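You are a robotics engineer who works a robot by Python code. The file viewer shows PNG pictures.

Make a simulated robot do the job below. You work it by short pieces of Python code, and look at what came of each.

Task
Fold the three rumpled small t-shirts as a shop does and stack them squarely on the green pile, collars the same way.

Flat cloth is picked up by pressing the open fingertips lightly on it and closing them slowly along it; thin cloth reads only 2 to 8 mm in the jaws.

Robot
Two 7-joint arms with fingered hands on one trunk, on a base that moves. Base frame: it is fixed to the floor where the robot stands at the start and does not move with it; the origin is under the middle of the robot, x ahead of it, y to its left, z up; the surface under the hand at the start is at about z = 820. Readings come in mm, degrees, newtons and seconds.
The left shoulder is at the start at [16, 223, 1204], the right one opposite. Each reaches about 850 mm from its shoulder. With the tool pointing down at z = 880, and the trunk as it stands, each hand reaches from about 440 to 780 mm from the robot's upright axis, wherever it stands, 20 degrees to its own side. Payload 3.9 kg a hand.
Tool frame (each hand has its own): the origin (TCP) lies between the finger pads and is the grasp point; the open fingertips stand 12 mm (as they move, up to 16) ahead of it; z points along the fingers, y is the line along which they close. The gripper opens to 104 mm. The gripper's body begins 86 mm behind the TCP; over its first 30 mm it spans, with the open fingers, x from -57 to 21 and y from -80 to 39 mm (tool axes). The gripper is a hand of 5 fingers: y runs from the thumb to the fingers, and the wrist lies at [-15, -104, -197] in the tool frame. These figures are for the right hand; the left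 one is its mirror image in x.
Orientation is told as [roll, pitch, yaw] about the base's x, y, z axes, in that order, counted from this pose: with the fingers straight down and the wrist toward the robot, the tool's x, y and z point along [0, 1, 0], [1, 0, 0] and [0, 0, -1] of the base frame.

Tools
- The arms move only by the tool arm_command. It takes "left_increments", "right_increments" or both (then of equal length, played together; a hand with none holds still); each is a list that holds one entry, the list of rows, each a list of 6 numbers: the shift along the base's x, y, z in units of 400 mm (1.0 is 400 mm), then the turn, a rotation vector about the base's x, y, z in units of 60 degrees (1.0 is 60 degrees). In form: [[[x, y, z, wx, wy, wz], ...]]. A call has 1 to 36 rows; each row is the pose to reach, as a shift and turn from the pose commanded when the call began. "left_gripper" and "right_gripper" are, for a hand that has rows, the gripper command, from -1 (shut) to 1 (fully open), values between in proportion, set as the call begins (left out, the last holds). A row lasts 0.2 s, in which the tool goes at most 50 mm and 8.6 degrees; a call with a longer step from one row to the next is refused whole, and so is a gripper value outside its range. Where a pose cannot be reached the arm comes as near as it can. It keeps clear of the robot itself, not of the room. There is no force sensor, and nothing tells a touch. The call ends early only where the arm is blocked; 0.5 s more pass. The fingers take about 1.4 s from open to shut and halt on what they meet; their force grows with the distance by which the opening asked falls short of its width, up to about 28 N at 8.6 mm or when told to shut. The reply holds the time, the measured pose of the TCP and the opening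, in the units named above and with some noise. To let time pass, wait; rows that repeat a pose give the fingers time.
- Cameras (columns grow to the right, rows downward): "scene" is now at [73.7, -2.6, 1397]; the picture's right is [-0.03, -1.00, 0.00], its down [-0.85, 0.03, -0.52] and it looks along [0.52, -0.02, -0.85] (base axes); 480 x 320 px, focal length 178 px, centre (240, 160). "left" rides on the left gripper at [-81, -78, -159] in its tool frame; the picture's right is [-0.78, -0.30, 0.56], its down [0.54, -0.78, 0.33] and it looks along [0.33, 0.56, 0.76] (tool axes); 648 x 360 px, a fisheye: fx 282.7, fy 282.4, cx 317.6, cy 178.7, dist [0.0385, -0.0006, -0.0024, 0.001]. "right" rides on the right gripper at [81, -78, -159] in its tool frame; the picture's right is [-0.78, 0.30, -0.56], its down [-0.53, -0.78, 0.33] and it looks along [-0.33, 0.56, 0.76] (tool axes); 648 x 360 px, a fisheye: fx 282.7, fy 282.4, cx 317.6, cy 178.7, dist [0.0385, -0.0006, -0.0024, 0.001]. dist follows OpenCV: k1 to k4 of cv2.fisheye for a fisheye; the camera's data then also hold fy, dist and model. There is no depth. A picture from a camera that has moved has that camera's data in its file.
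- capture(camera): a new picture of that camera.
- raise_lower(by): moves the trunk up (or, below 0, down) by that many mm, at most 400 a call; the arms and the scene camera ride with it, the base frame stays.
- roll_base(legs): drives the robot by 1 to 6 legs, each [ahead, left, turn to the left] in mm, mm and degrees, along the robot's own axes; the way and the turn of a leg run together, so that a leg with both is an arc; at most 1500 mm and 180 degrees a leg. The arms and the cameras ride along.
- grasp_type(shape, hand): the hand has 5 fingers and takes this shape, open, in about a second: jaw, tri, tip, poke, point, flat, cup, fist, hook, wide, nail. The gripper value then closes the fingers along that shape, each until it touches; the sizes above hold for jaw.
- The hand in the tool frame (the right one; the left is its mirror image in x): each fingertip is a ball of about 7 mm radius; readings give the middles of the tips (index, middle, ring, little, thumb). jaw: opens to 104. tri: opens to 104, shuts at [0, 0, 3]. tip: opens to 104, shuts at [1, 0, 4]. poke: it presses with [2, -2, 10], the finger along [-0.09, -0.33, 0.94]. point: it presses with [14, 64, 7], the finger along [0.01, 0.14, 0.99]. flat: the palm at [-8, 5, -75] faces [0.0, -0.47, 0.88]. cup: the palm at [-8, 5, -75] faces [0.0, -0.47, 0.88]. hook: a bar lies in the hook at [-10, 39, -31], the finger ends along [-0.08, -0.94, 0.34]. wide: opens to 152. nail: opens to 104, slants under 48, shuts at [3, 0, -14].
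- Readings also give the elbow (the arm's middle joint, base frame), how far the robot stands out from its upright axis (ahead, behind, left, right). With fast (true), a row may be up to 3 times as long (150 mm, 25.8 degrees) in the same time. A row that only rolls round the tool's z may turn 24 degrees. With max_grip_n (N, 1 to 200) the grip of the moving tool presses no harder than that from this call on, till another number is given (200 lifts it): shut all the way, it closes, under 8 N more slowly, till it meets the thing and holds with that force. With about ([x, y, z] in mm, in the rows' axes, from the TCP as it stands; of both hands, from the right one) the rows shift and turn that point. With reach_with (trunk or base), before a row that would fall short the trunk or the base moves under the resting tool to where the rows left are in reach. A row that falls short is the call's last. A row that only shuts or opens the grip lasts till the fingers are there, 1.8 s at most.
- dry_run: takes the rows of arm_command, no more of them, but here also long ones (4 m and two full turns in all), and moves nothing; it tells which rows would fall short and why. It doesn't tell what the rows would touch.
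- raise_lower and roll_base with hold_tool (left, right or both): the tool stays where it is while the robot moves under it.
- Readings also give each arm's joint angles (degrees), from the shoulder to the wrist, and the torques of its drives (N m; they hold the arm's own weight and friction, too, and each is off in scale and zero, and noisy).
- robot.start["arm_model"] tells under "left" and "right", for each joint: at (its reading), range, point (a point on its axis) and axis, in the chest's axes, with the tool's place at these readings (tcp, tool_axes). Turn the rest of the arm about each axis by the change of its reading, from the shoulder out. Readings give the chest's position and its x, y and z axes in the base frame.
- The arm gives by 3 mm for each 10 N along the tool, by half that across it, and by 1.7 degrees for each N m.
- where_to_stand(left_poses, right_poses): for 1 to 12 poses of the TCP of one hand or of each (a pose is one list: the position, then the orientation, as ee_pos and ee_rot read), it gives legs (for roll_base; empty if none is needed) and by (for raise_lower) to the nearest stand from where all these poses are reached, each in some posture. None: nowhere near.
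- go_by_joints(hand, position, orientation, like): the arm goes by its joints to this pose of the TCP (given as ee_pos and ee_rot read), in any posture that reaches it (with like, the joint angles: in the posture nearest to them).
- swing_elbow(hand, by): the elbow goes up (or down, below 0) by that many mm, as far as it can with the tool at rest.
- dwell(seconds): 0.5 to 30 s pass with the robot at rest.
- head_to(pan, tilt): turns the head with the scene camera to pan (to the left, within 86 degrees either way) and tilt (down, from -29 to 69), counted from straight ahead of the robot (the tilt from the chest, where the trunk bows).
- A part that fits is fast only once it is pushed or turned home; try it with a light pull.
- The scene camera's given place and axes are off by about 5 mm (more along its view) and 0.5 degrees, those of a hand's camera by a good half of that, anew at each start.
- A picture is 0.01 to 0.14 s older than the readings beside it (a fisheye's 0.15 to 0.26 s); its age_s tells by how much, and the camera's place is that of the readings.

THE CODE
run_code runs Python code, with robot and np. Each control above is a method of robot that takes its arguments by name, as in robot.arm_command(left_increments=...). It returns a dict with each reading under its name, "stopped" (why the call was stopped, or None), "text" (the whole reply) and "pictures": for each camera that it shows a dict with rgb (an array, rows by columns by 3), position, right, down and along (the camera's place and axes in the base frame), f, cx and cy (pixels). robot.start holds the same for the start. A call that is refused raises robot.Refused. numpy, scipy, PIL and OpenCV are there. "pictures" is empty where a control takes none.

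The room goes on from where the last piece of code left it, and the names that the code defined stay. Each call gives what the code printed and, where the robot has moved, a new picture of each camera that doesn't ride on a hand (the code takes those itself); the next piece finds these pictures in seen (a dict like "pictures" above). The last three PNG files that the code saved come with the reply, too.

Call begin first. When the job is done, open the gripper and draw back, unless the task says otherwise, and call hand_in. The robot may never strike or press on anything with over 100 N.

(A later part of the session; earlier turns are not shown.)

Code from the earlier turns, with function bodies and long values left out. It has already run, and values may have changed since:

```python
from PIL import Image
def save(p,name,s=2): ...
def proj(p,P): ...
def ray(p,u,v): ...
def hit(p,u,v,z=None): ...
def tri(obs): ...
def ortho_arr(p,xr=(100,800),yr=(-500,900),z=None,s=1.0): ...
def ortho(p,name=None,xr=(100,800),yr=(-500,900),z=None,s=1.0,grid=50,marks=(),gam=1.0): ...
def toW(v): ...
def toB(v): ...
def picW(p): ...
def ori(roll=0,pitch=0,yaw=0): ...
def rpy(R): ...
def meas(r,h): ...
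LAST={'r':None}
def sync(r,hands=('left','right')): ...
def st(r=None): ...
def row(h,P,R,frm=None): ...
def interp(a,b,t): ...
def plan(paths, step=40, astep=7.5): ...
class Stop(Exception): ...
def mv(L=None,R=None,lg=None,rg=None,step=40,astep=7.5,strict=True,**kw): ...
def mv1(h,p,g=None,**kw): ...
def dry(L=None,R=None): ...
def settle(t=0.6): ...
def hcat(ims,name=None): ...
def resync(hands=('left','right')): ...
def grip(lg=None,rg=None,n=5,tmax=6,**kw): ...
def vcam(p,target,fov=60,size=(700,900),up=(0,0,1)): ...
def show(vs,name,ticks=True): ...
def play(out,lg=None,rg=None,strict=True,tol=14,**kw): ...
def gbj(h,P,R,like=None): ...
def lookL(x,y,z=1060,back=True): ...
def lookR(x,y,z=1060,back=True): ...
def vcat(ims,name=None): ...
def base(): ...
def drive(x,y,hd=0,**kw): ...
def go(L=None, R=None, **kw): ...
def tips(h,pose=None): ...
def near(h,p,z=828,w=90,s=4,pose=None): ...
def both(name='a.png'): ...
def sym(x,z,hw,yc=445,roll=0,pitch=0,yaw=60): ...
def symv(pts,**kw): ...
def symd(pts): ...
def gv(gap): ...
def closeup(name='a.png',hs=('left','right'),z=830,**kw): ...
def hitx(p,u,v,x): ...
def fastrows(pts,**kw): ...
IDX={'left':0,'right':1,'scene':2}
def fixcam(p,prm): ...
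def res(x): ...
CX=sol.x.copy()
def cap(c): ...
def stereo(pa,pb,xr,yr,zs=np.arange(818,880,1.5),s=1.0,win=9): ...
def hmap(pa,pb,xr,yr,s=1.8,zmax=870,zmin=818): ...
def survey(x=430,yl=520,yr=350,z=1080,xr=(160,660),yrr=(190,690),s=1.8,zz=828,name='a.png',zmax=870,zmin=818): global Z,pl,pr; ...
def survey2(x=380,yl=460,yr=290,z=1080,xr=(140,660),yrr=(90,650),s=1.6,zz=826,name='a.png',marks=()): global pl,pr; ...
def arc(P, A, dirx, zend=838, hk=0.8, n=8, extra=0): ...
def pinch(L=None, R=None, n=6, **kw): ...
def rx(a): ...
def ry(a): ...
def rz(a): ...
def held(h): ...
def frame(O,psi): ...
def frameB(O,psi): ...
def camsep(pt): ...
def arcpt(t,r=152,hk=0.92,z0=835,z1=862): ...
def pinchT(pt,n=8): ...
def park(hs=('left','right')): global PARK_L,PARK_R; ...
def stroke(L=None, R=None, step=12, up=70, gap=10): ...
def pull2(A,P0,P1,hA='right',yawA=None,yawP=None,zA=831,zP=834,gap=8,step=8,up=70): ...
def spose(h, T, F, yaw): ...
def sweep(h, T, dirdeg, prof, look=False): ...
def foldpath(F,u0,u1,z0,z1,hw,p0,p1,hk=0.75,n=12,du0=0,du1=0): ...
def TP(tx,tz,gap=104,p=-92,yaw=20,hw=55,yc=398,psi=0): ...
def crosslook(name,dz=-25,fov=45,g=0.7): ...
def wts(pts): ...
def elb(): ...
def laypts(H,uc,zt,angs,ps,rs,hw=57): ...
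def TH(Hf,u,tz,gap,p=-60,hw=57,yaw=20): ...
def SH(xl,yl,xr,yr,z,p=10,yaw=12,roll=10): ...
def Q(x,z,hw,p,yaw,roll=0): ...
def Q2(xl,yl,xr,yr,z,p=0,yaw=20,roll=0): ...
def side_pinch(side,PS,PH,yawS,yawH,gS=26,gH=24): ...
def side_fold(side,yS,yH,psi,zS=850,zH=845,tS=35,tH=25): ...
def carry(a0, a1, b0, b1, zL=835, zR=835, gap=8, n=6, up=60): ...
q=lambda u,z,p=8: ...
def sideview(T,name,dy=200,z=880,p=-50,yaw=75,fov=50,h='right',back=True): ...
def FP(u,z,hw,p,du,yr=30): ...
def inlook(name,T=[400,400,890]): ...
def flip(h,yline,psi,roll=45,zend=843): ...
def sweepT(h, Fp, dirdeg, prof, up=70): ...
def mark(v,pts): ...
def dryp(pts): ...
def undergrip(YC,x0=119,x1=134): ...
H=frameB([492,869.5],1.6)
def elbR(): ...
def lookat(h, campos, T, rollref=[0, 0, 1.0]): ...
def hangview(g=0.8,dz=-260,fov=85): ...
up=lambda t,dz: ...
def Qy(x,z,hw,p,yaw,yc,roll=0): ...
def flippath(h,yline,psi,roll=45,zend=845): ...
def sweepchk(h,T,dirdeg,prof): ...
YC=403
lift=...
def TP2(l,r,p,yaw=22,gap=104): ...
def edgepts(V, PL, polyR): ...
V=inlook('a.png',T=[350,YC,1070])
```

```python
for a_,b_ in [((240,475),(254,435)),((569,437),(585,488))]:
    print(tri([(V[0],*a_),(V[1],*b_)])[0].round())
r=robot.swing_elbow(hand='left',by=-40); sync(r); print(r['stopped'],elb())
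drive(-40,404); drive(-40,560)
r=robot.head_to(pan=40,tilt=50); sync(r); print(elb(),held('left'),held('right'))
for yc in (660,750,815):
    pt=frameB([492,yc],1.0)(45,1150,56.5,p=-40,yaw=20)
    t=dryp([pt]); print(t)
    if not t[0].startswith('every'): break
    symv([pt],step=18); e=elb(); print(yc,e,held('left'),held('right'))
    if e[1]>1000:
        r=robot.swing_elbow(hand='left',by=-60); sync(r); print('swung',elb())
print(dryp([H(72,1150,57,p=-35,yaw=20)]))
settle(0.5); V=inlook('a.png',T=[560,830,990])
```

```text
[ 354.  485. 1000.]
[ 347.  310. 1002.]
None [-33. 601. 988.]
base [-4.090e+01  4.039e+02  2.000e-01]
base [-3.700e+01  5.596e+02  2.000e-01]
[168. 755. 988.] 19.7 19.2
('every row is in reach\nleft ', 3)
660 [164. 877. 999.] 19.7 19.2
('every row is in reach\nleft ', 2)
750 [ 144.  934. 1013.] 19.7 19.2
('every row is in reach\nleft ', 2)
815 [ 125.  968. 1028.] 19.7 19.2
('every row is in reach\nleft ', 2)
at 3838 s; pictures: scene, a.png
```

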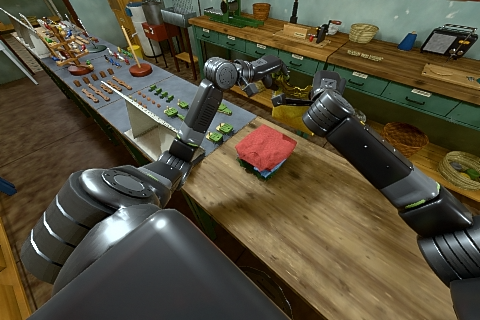

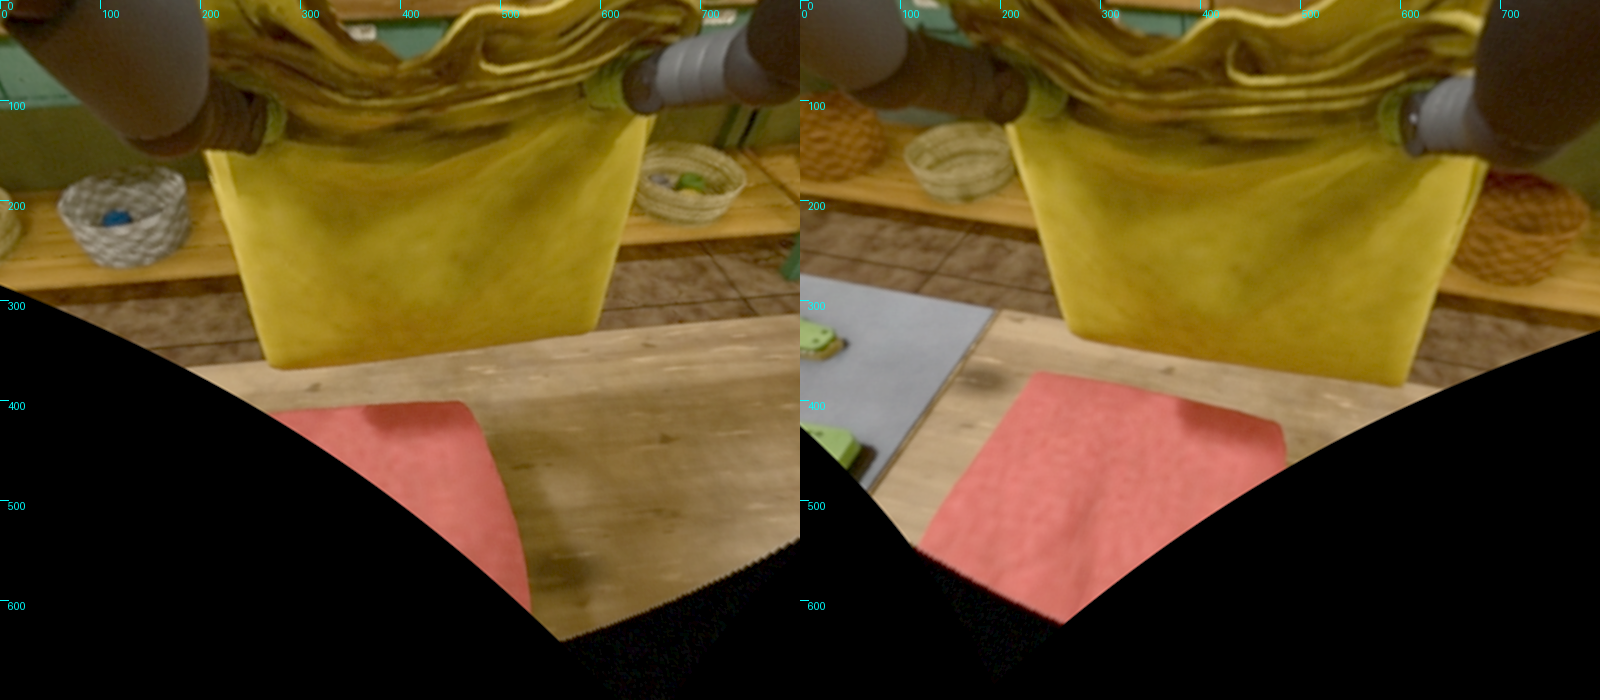

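```python
H=frameB([492,871.5],2.4); zt=916
symv([H(72,1150,56.5,p=-35,yaw=20)],step=15); print(elb())
go(*H(74,zt+182,56.5,p=-35,yaw=20),step=12); settle(1.5); print(elb(),held('left'),held('right'))
V=inlook('a.png',T=[575,870,930])
```

```text
[ 143.  985. 1055.]
[ 129.  976. 1031.] 19.7 20.3
at 3844 s; pictures: scene, a.png
```

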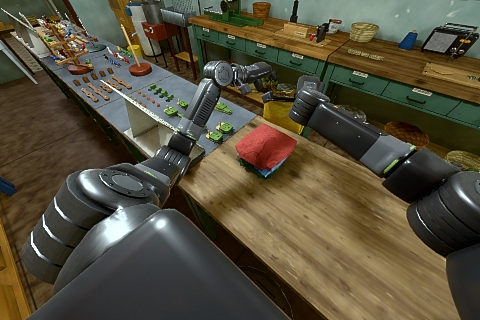

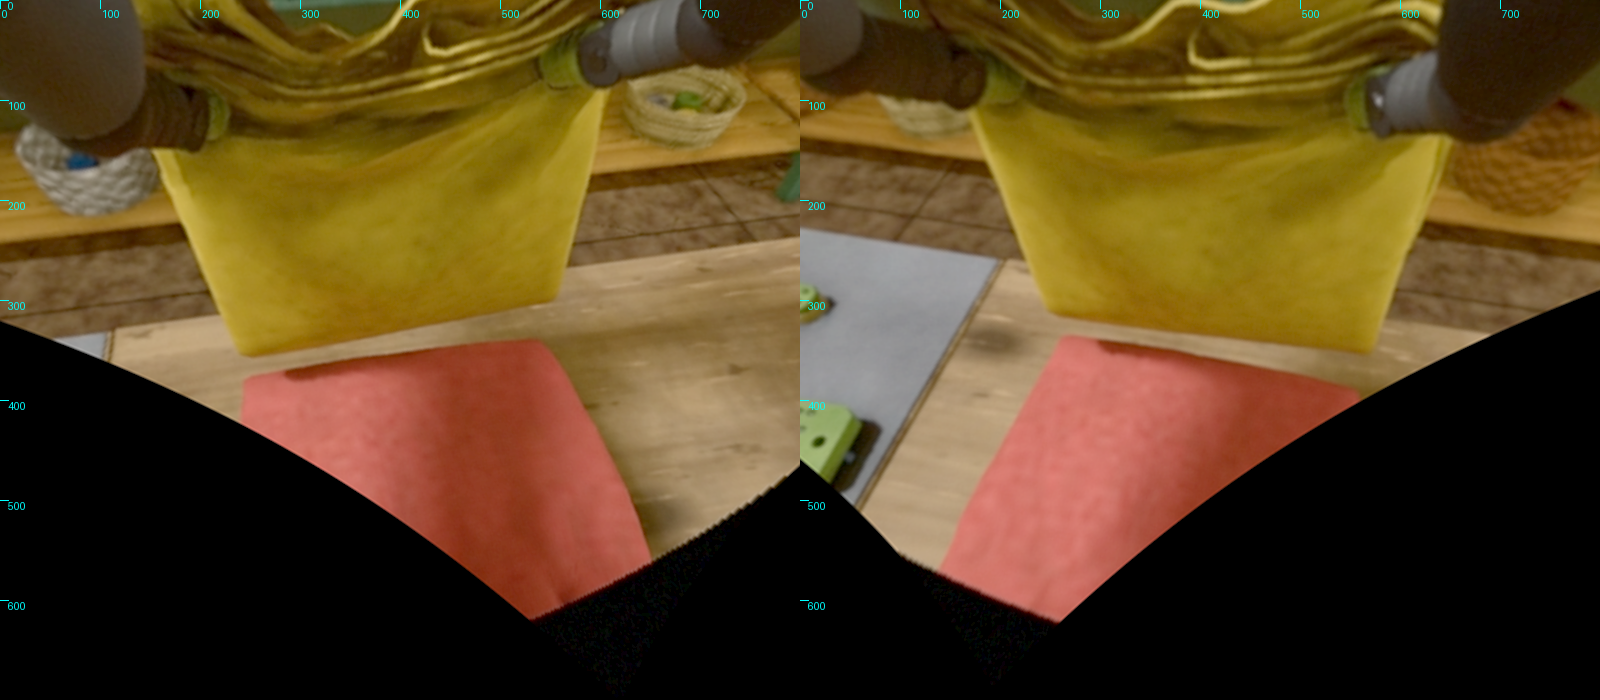

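```python
for n,a_,b_ in [('yL',(241,353),(252,312)),('yR',(555,299),(573,351)),('redL',(245,381),(263,338)),('redR',(541,343),(558,393))]:
    X,e=tri([(V[0],*a_),(V[1],*b_)]); print(n,X.round(),np.round(e,1))
st()
```

```text
yL [577. 955. 942.] [1.8 1.8]
yR [583. 779. 945.] [0.5 0.5]
redL [590. 962. 899.] [1.3 1.3]
redR [586. 777. 901.] [0.6 0.6]
left [ 562.6  930.7 1096.8] [  0.1 -34.8 -17.8] gap 9.7 err [-1.  -0.4 -1.2] q [32.1, 36.4, 5.2, 92.9, 58.1, -58.8, -19.7] elb [ 129.  976. 1031.]
right [ 570.2  816.  1099.9] [  0.4 -35.   22.2] gap 8.6 err [ 1.9 -2.2  1.9] q [84.3, -14.9, -89.5, 57.9, 15.7, -52.3, 77.8] elb [ 282.  443. 1212.]
base [-37. 559.] 0.2 chest [ -64.  561. 1243.] t 3844.2 stopped None
at 3844 s; pictures: none, as the robot has not moved
```

```python
H=frameB([492,872.5],2.6); zt=912
pts=[H(74,zt+158,56.5,p=-35,yaw=20)]+laypts(H,96,zt,[108,120,132,144],[-38,-42,-46,-50],[158,156,155,155],hw=56.5)
print(dryp(pts)); symv(pts,step=10); settle(0.5); print(elb(),held('left'),held('right'))
V=inlook('a.png',T=[540,870,935])
pts=laypts(H,96,zt,[155,163,168.5],[-54,-57,-60],[157,160,162],hw=56.5)
print(dryp(pts)); symv(pts,step=8); settle(0.5); print(elb(),held('left'),held('right')); st()
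V=inlook('b.png',T=[470,870,915])
```

```text
('every row is in reach\nleft ', 5)
[-19. 930. 955.] 18.3 20.1
('every row is in reach\nleft ', 3)
[-47. 859. 926.] 19.1 18.5
left [426.3 926.  943.2] [ -0.  -59.7 -17.3] gap 9.8 err [-0.5 -0.1 -1.1] q [-6.1, 12.0, 30.3, 98.4, 104.5, -44.6, -84.6] elb [-47. 859. 926.]
right [432.8 811.5 946.4] [ -0.1 -60.   23. ] gap 7.8 err [ 1.  -1.7  2.1] q [44.7, -10.7, -93.3, 69.4, -56.6, -64.5, 103.7] elb [ 195.  414. 1017.]
base [-37. 559.] 0.2 chest [ -67.  561. 1247.] t 3852.3 stopped None
at 3852 s; pictures: scene, a.png, b.png
```

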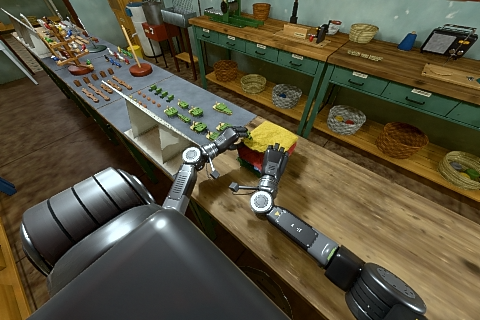

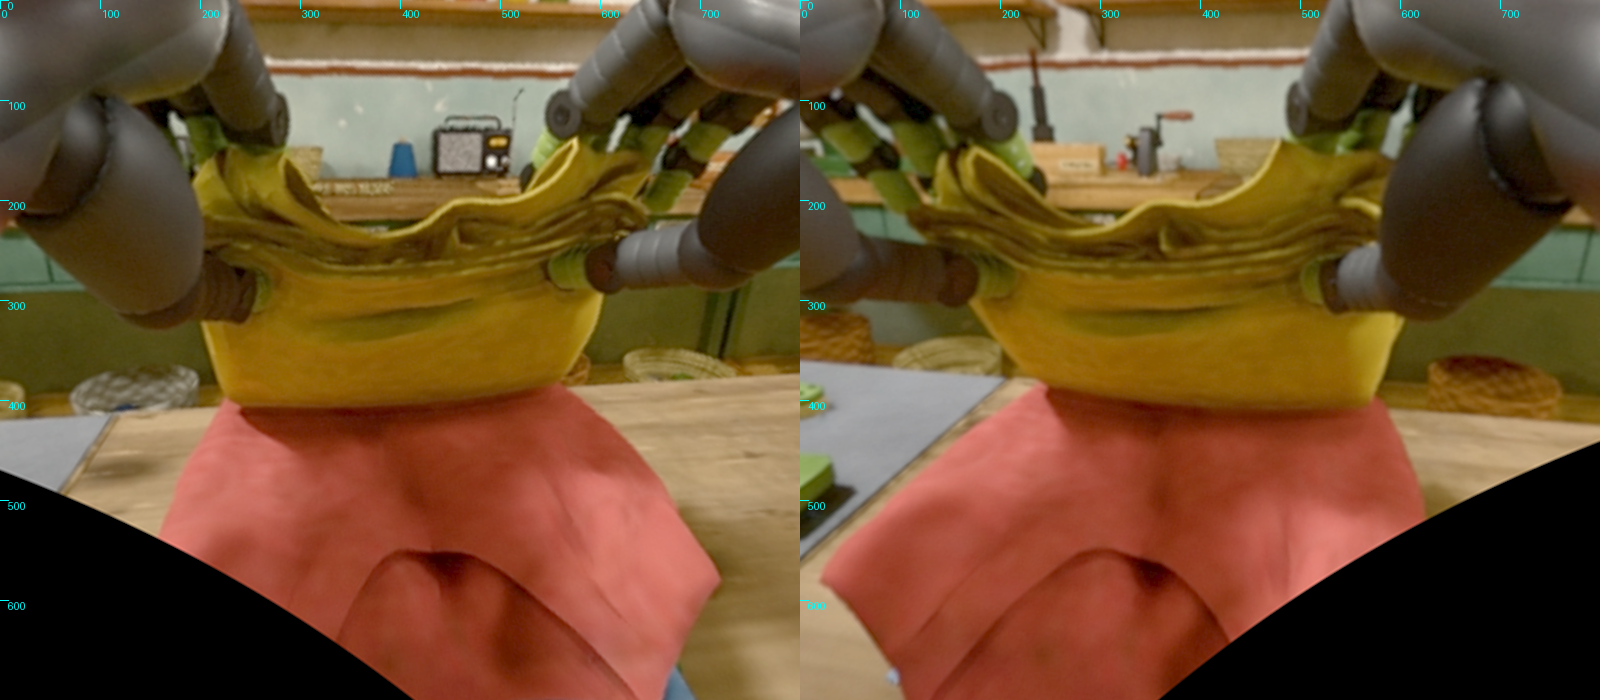

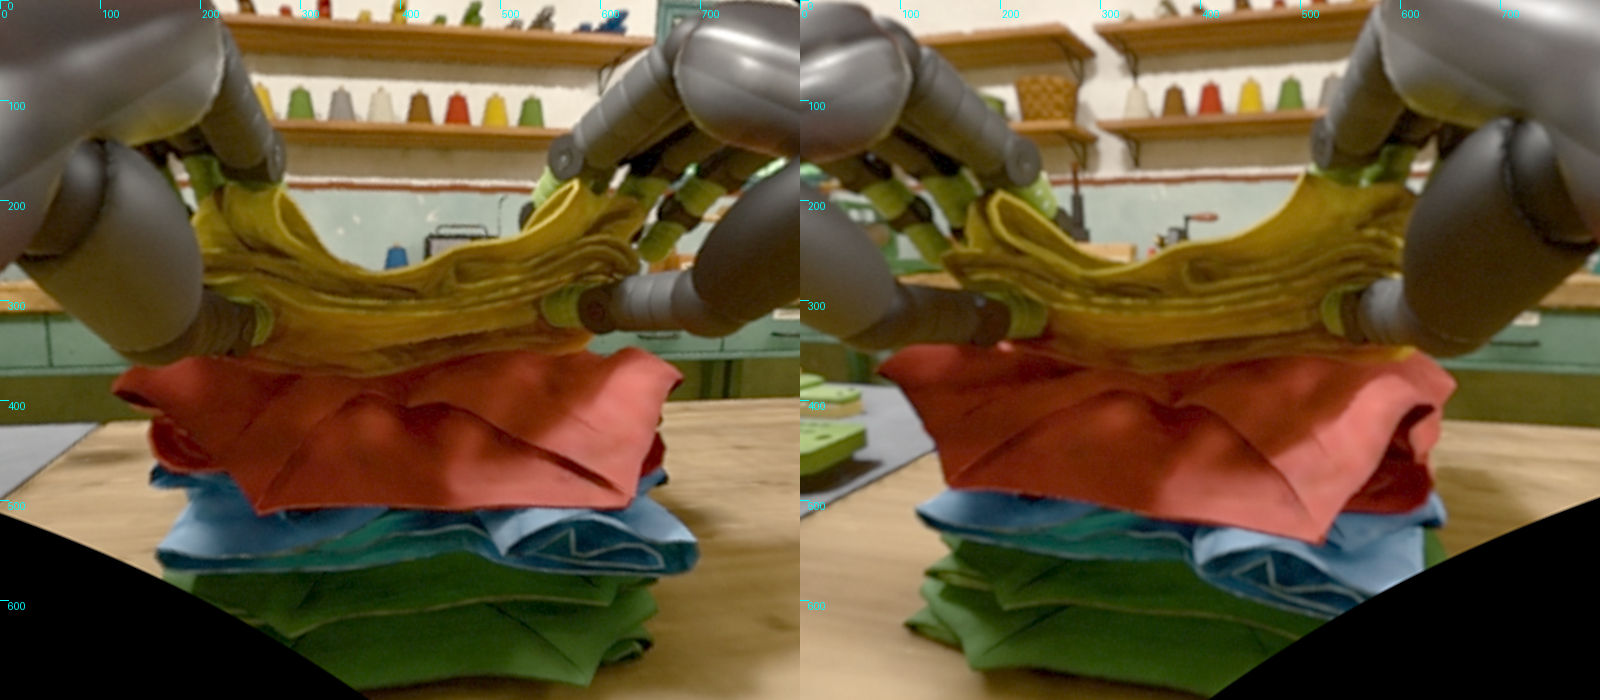

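```python
print(np.round(tips('left',meas(LAST['r'],'left'))[4]),np.round(tips('right',meas(LAST['r'],'right'))[4]))
for g in (18,30,42):
    symv([TH(H,-68,936,g,hw=56.5)],lg=gv(g),rg=gv(g),step=3)
settle(0.5)
pts=[TH(H,-83,938,42,hw=60),TH(H,-103,939,42,hw=66),TH(H,-142,941,42,hw=76)]
print(dryp(pts)); symv(pts,step=7); settle(0.5); print(elb())
V=inlook('a.png',T=[470,870,905])
```

```text
[424. 926. 935.] [430. 813. 939.]
('every row is in reach\nleft ', 3)
[-103.  859.  938.]
at 3860 s; pictures: scene, a.png
```

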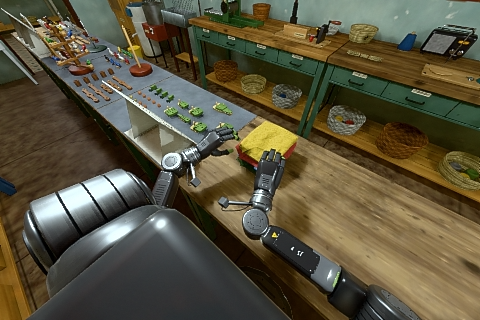

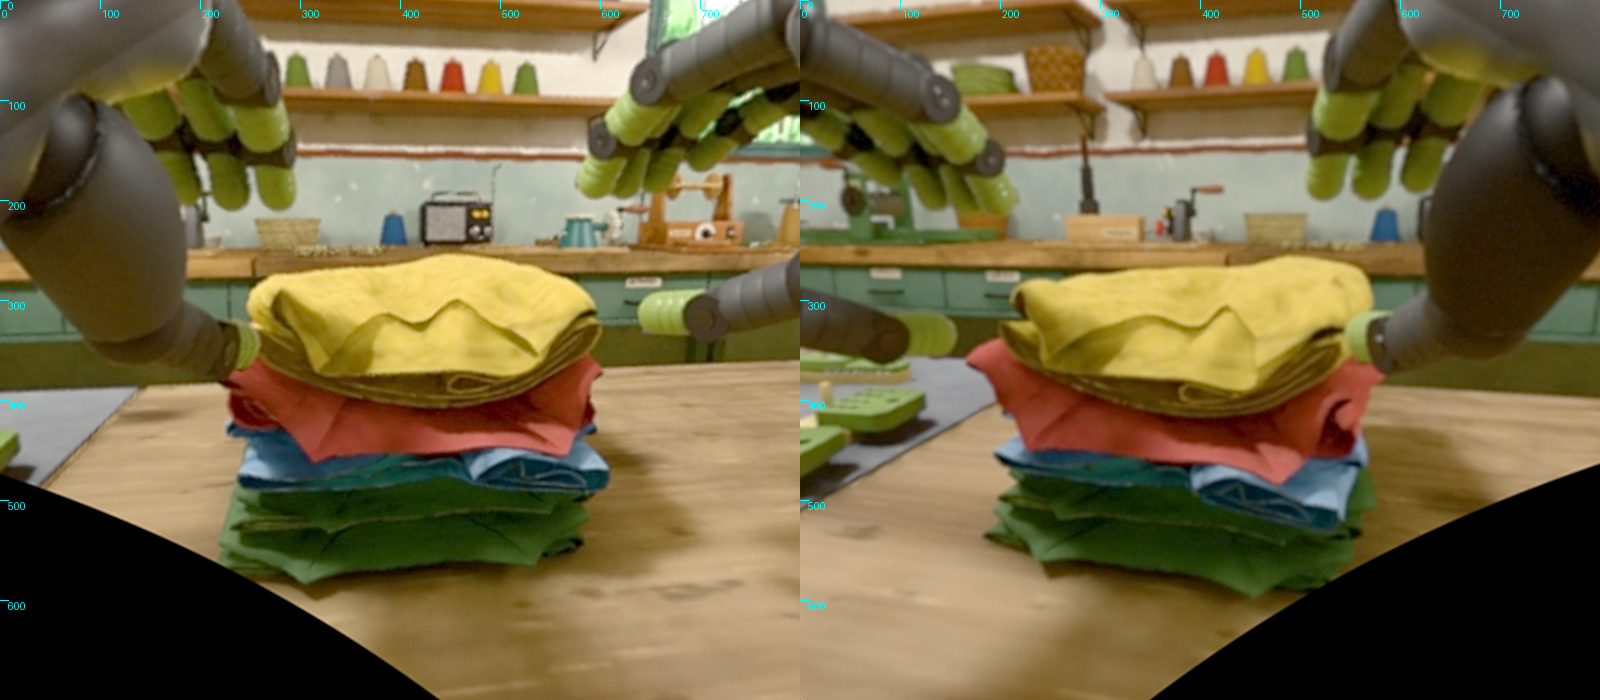

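```python
symv([H(-130,1020,78,p=-52,yaw=20)],step=20); print(elb())
symv([H(-70,1080,78,p=-38,yaw=20)],step=20); print(elb())
if elb()[1]>960: r=robot.swing_elbow(hand='left',by=-70); sync(r); print(elb())
FF=frame([492,862],1.2); pt=FF(-10,1125,80,p=-8,roll=0,yaw=20); print(dryp([pt]),camsep(pt))
symv([pt],step=20); settle(0.8); print(elb())
pl=cap('left'); pr=cap('right')
hcat([ortho(p,None,xr=(330,650),yr=(730,1010),z=935,s=2.8) for p in (pl,pr)],'a.png')
im,Z=hmap(pl,pr,(330,650),(730,1010),2.8,970,890); im.save('b.png')
```

```text
[-120.  923.  966.]
[ -41. 1025. 1028.]
[ 31. 928. 960.]
('every row is in reach\nleft ', 4) 61
[ 161.  994. 1081.]
at 3868 s; pictures: scene, a.png, b.png
```

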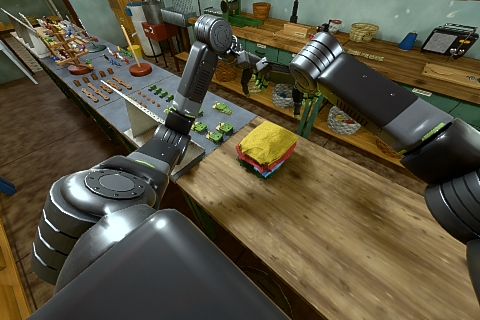

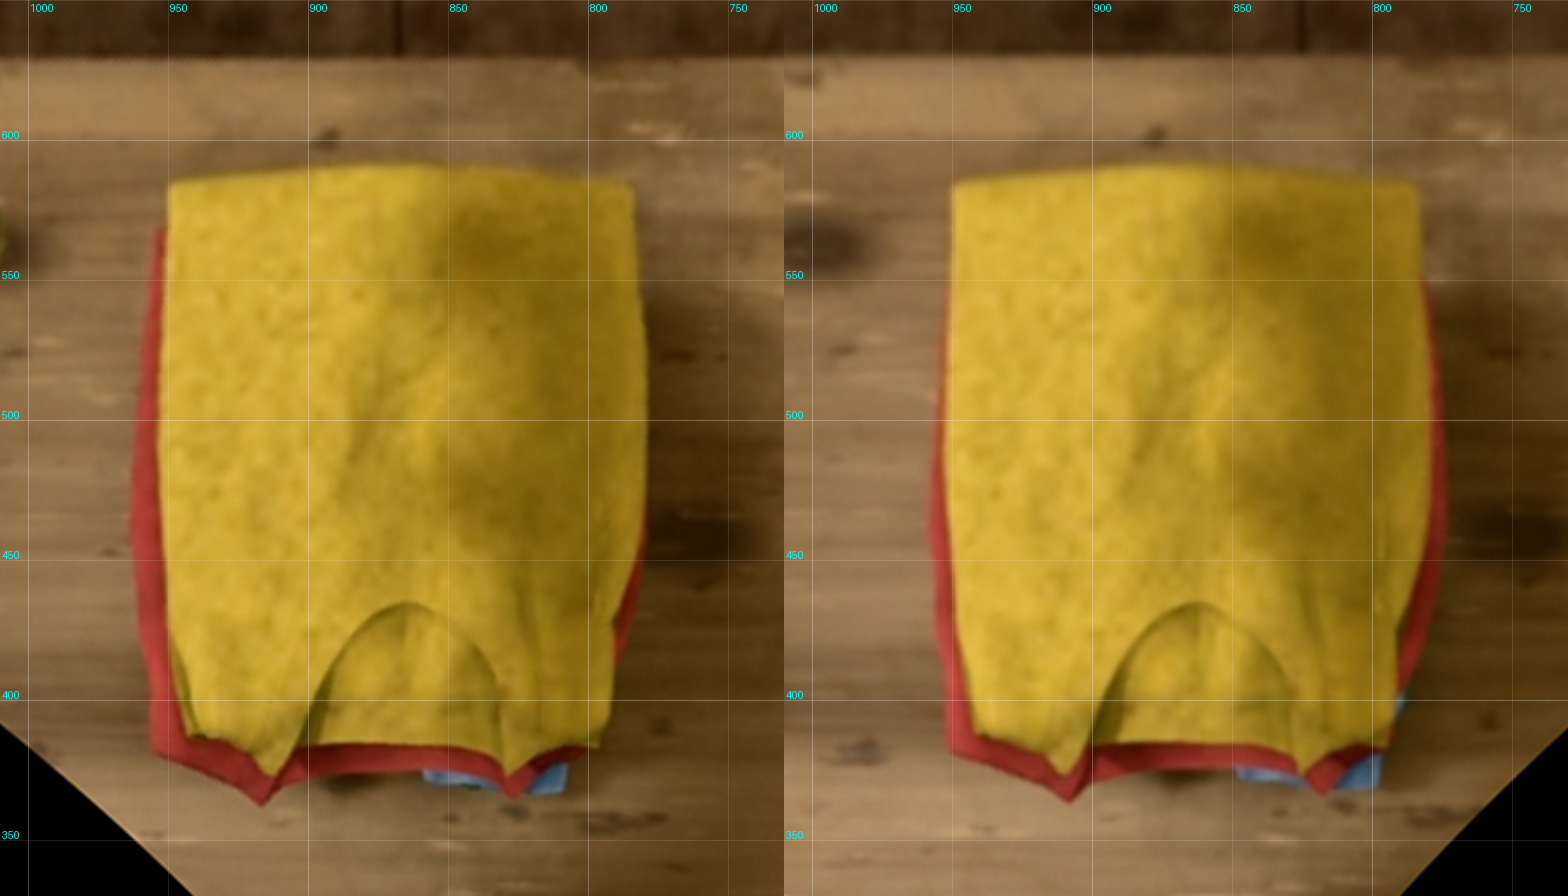

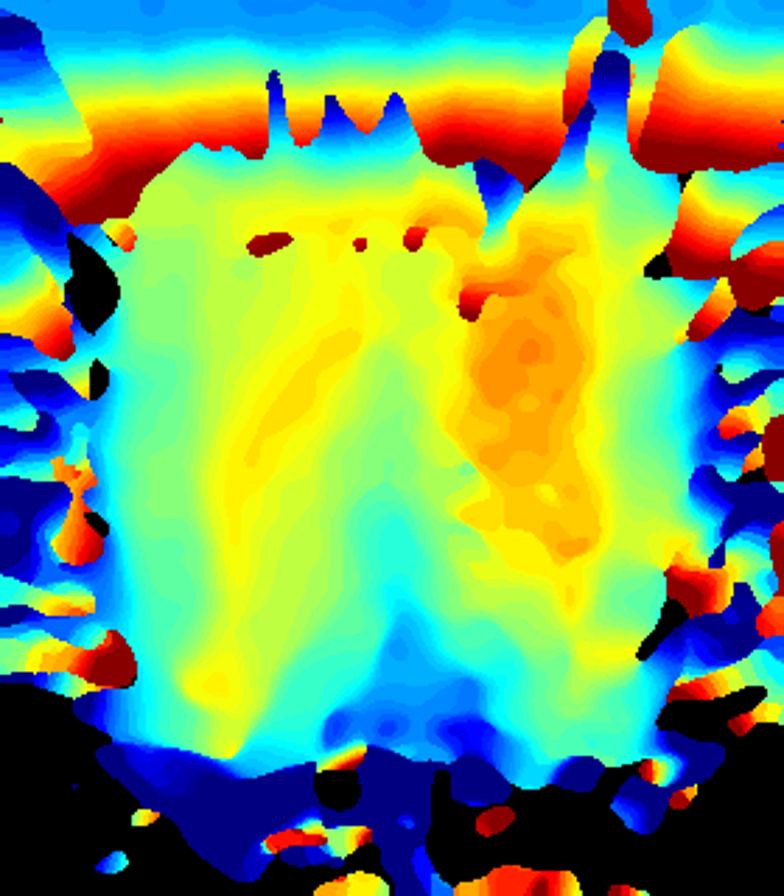

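```python
pts=[frame([492,760],0)(-20,1125,95,p=-10,roll=0,yaw=20),frame([492,600],0)(-20,1110,130,p=-10,roll=0,yaw=20)]
print(dryp(pts)); symv(pts,step=25); print(elb())
robot.dwell(seconds=8)
v=sideview([490,790,885],None,dy=190,z=910,fov=60,back=False)
mark(v,[([x,783,820],str(x)) for x in range(375,626,25)]+[([600,783,z],str(z)) for z in (850,880,910,940)]).save('a.png')
```

```text
('every row is in reach\nleft ', 8)
[ 208.  904. 1050.]
[427. 452. 953.]
at 3884 s; pictures: scene, a.png
```

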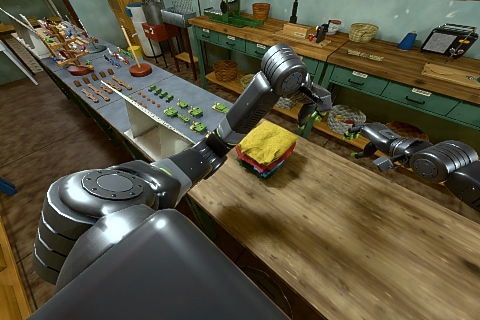

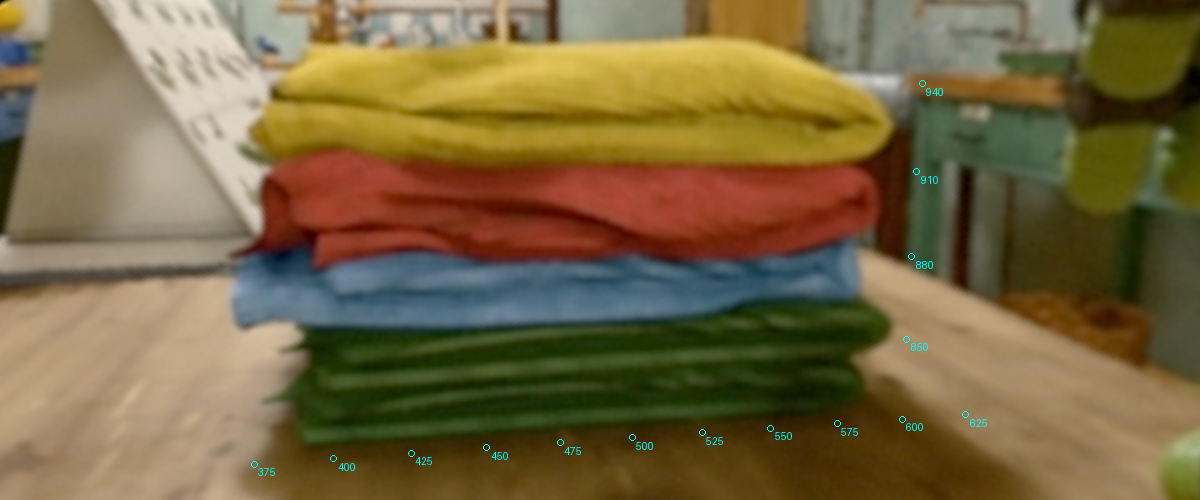

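```python
symv([frame([492,540],0)(-80,1120,170,p=-10,roll=0,yaw=20)],lg=1,rg=1,step=30,strict=False); print(elb())
r=robot.head_to(pan=0,tilt=55); sync(r)
drive(-200,400); park(); grip(1,1,n=2); st()
p=cap('scene'); save(p,'b.png',s=3)
s0=robot.start['pictures']['scene']; 
try:
    p0=fixcam(picW(s0),CX[6*IDX['scene']:6*IDX['scene']+6])
    A=ortho(p0,None,xr=(100,800),yr=(-800,1450),z=820,s=0.72); B=ortho(p,None,xr=(100,800),yr=(-800,1450),z=820,s=0.72)
    im=Image.new('RGB',(A.width,A.height*2)); im.paste(A,(0,0)); im.paste(B,(0,A.height)); im.save('a.png')
except Exception as e: print(e)
```

```text
[ 196.  939. 1072.]
base [-203.4  393.5    0. ]
gaps 96.5 101.9 t 3894.0
left [ 244.6  712.9 1116.4] [-0.2  0.  -9.9] gap 96.5 err [-2.  -0.5 -3.6] q [42.6, 53.9, -12.2, 117.6, 60.8, -99.0, 23.0] elb [ -40.  878. 1116.]
right [ 248.6   76.  1120.1] [ 0.  -0.2 10. ] gap 101.9 err [2.  2.5 0.1] q [92.7, 75.0, -79.0, 116.2, 76.7, -70.0, 33.3] elb [ -87. -139. 1255.]
base [-203.  394.] 0.0 chest [-229.  395. 1245.] t 3894.0 stopped None
at 3894 s; pictures: scene, b.png, a.png
```

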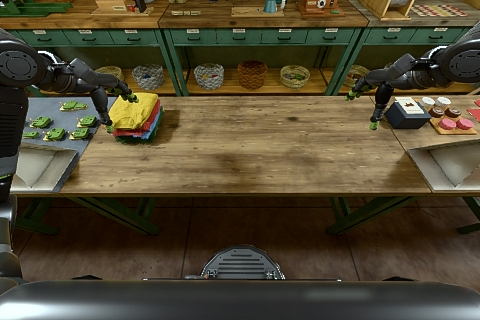

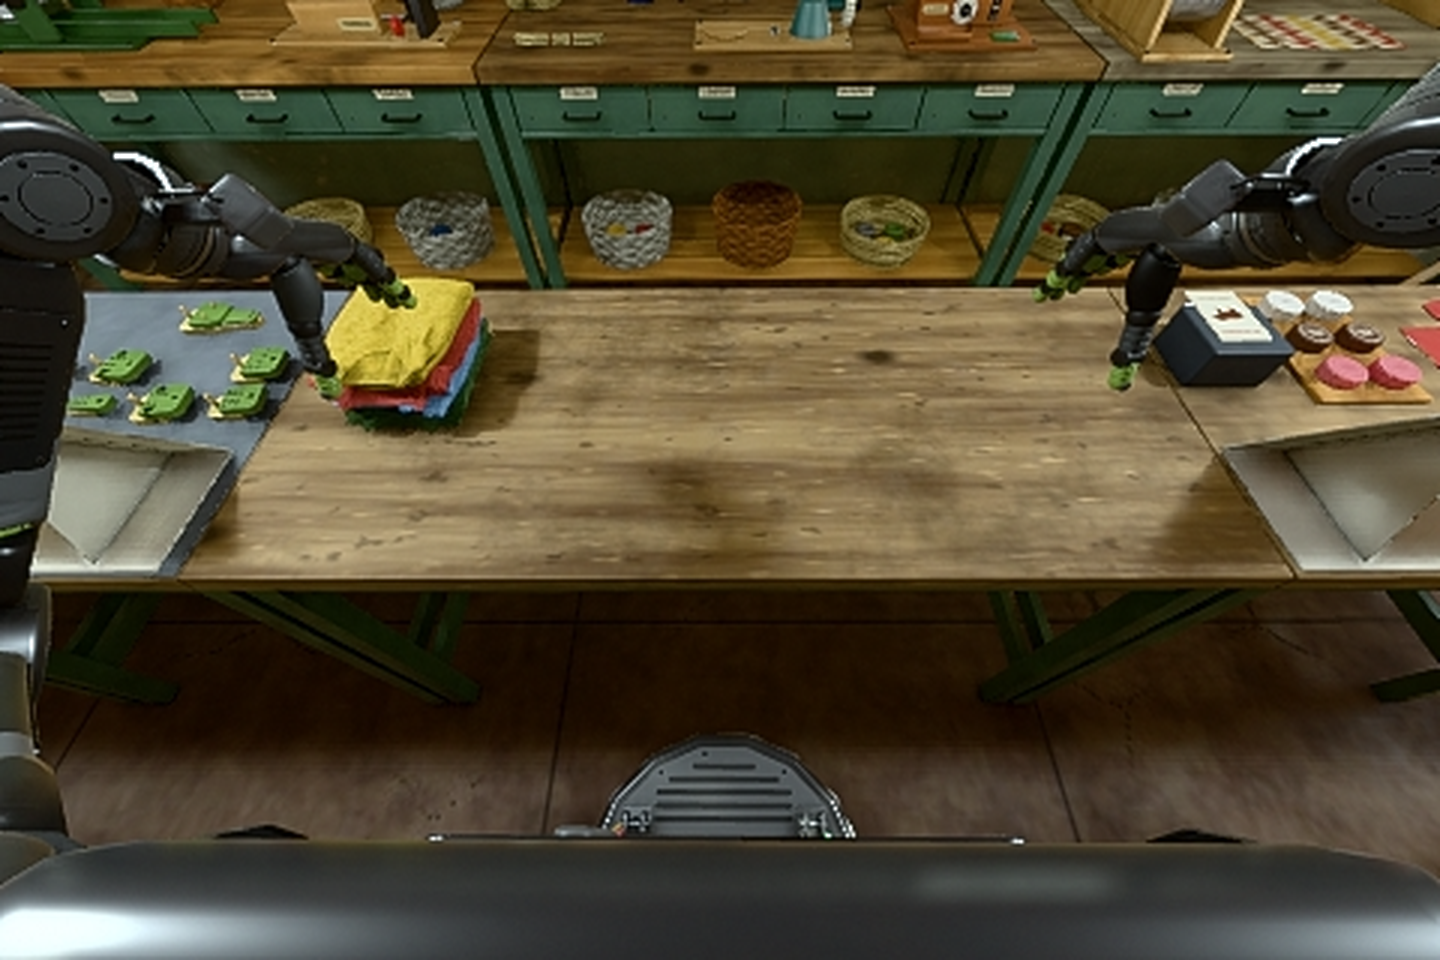

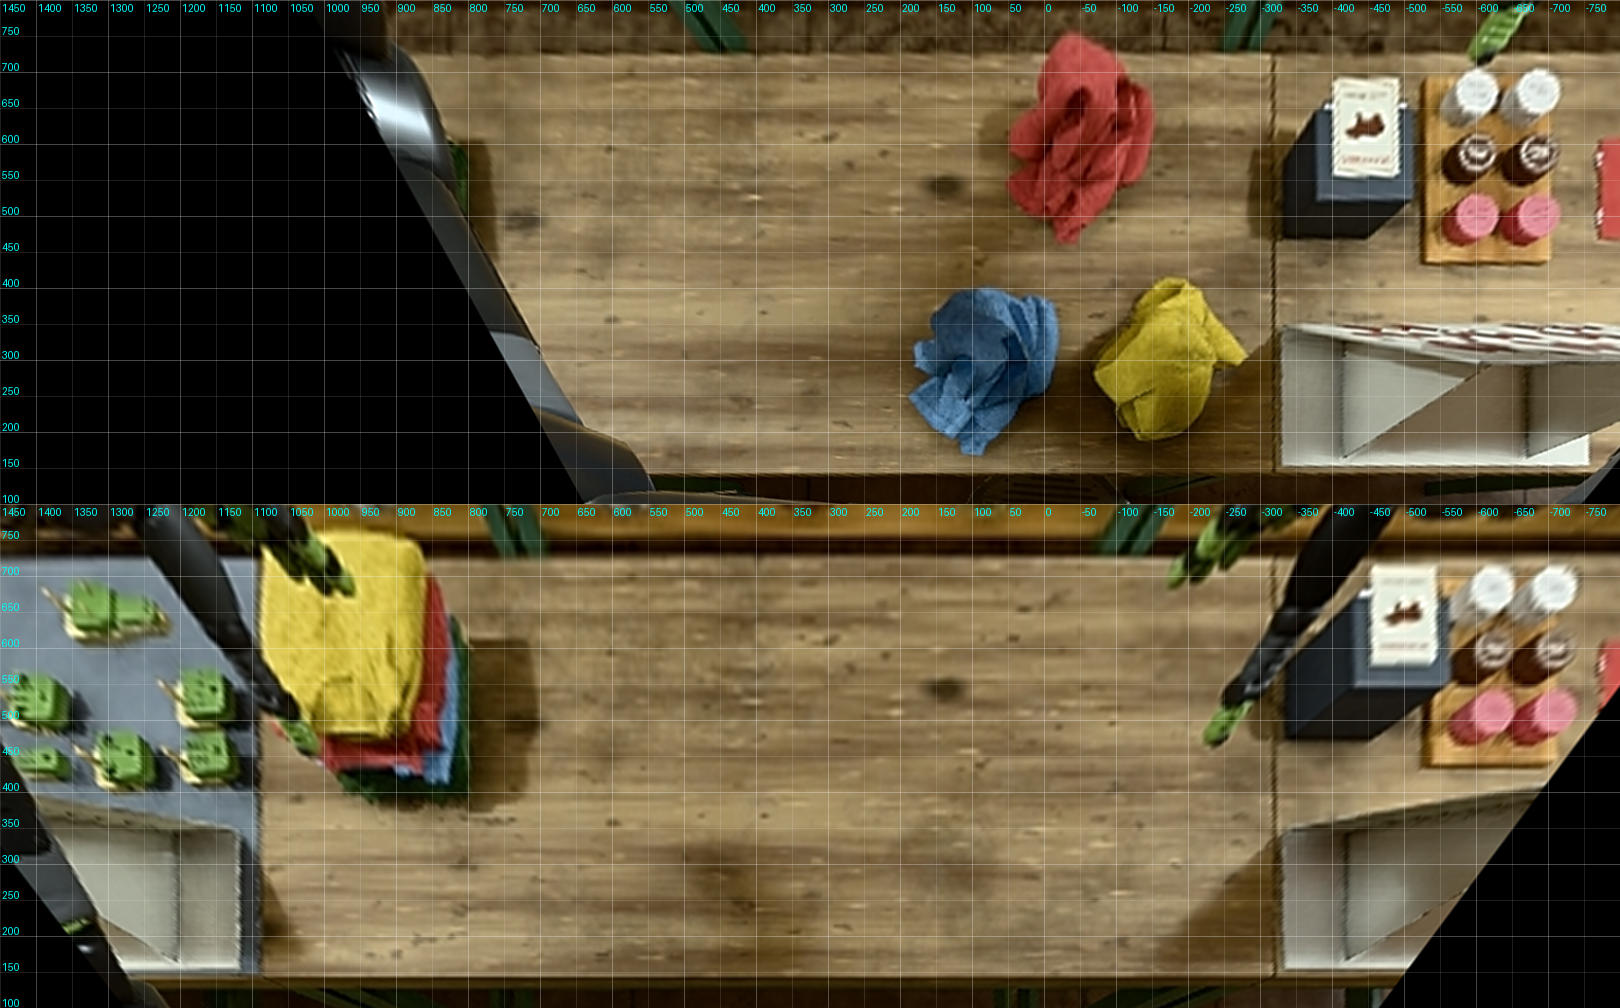

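Request:
hand_in()

```text
Handed in.
```

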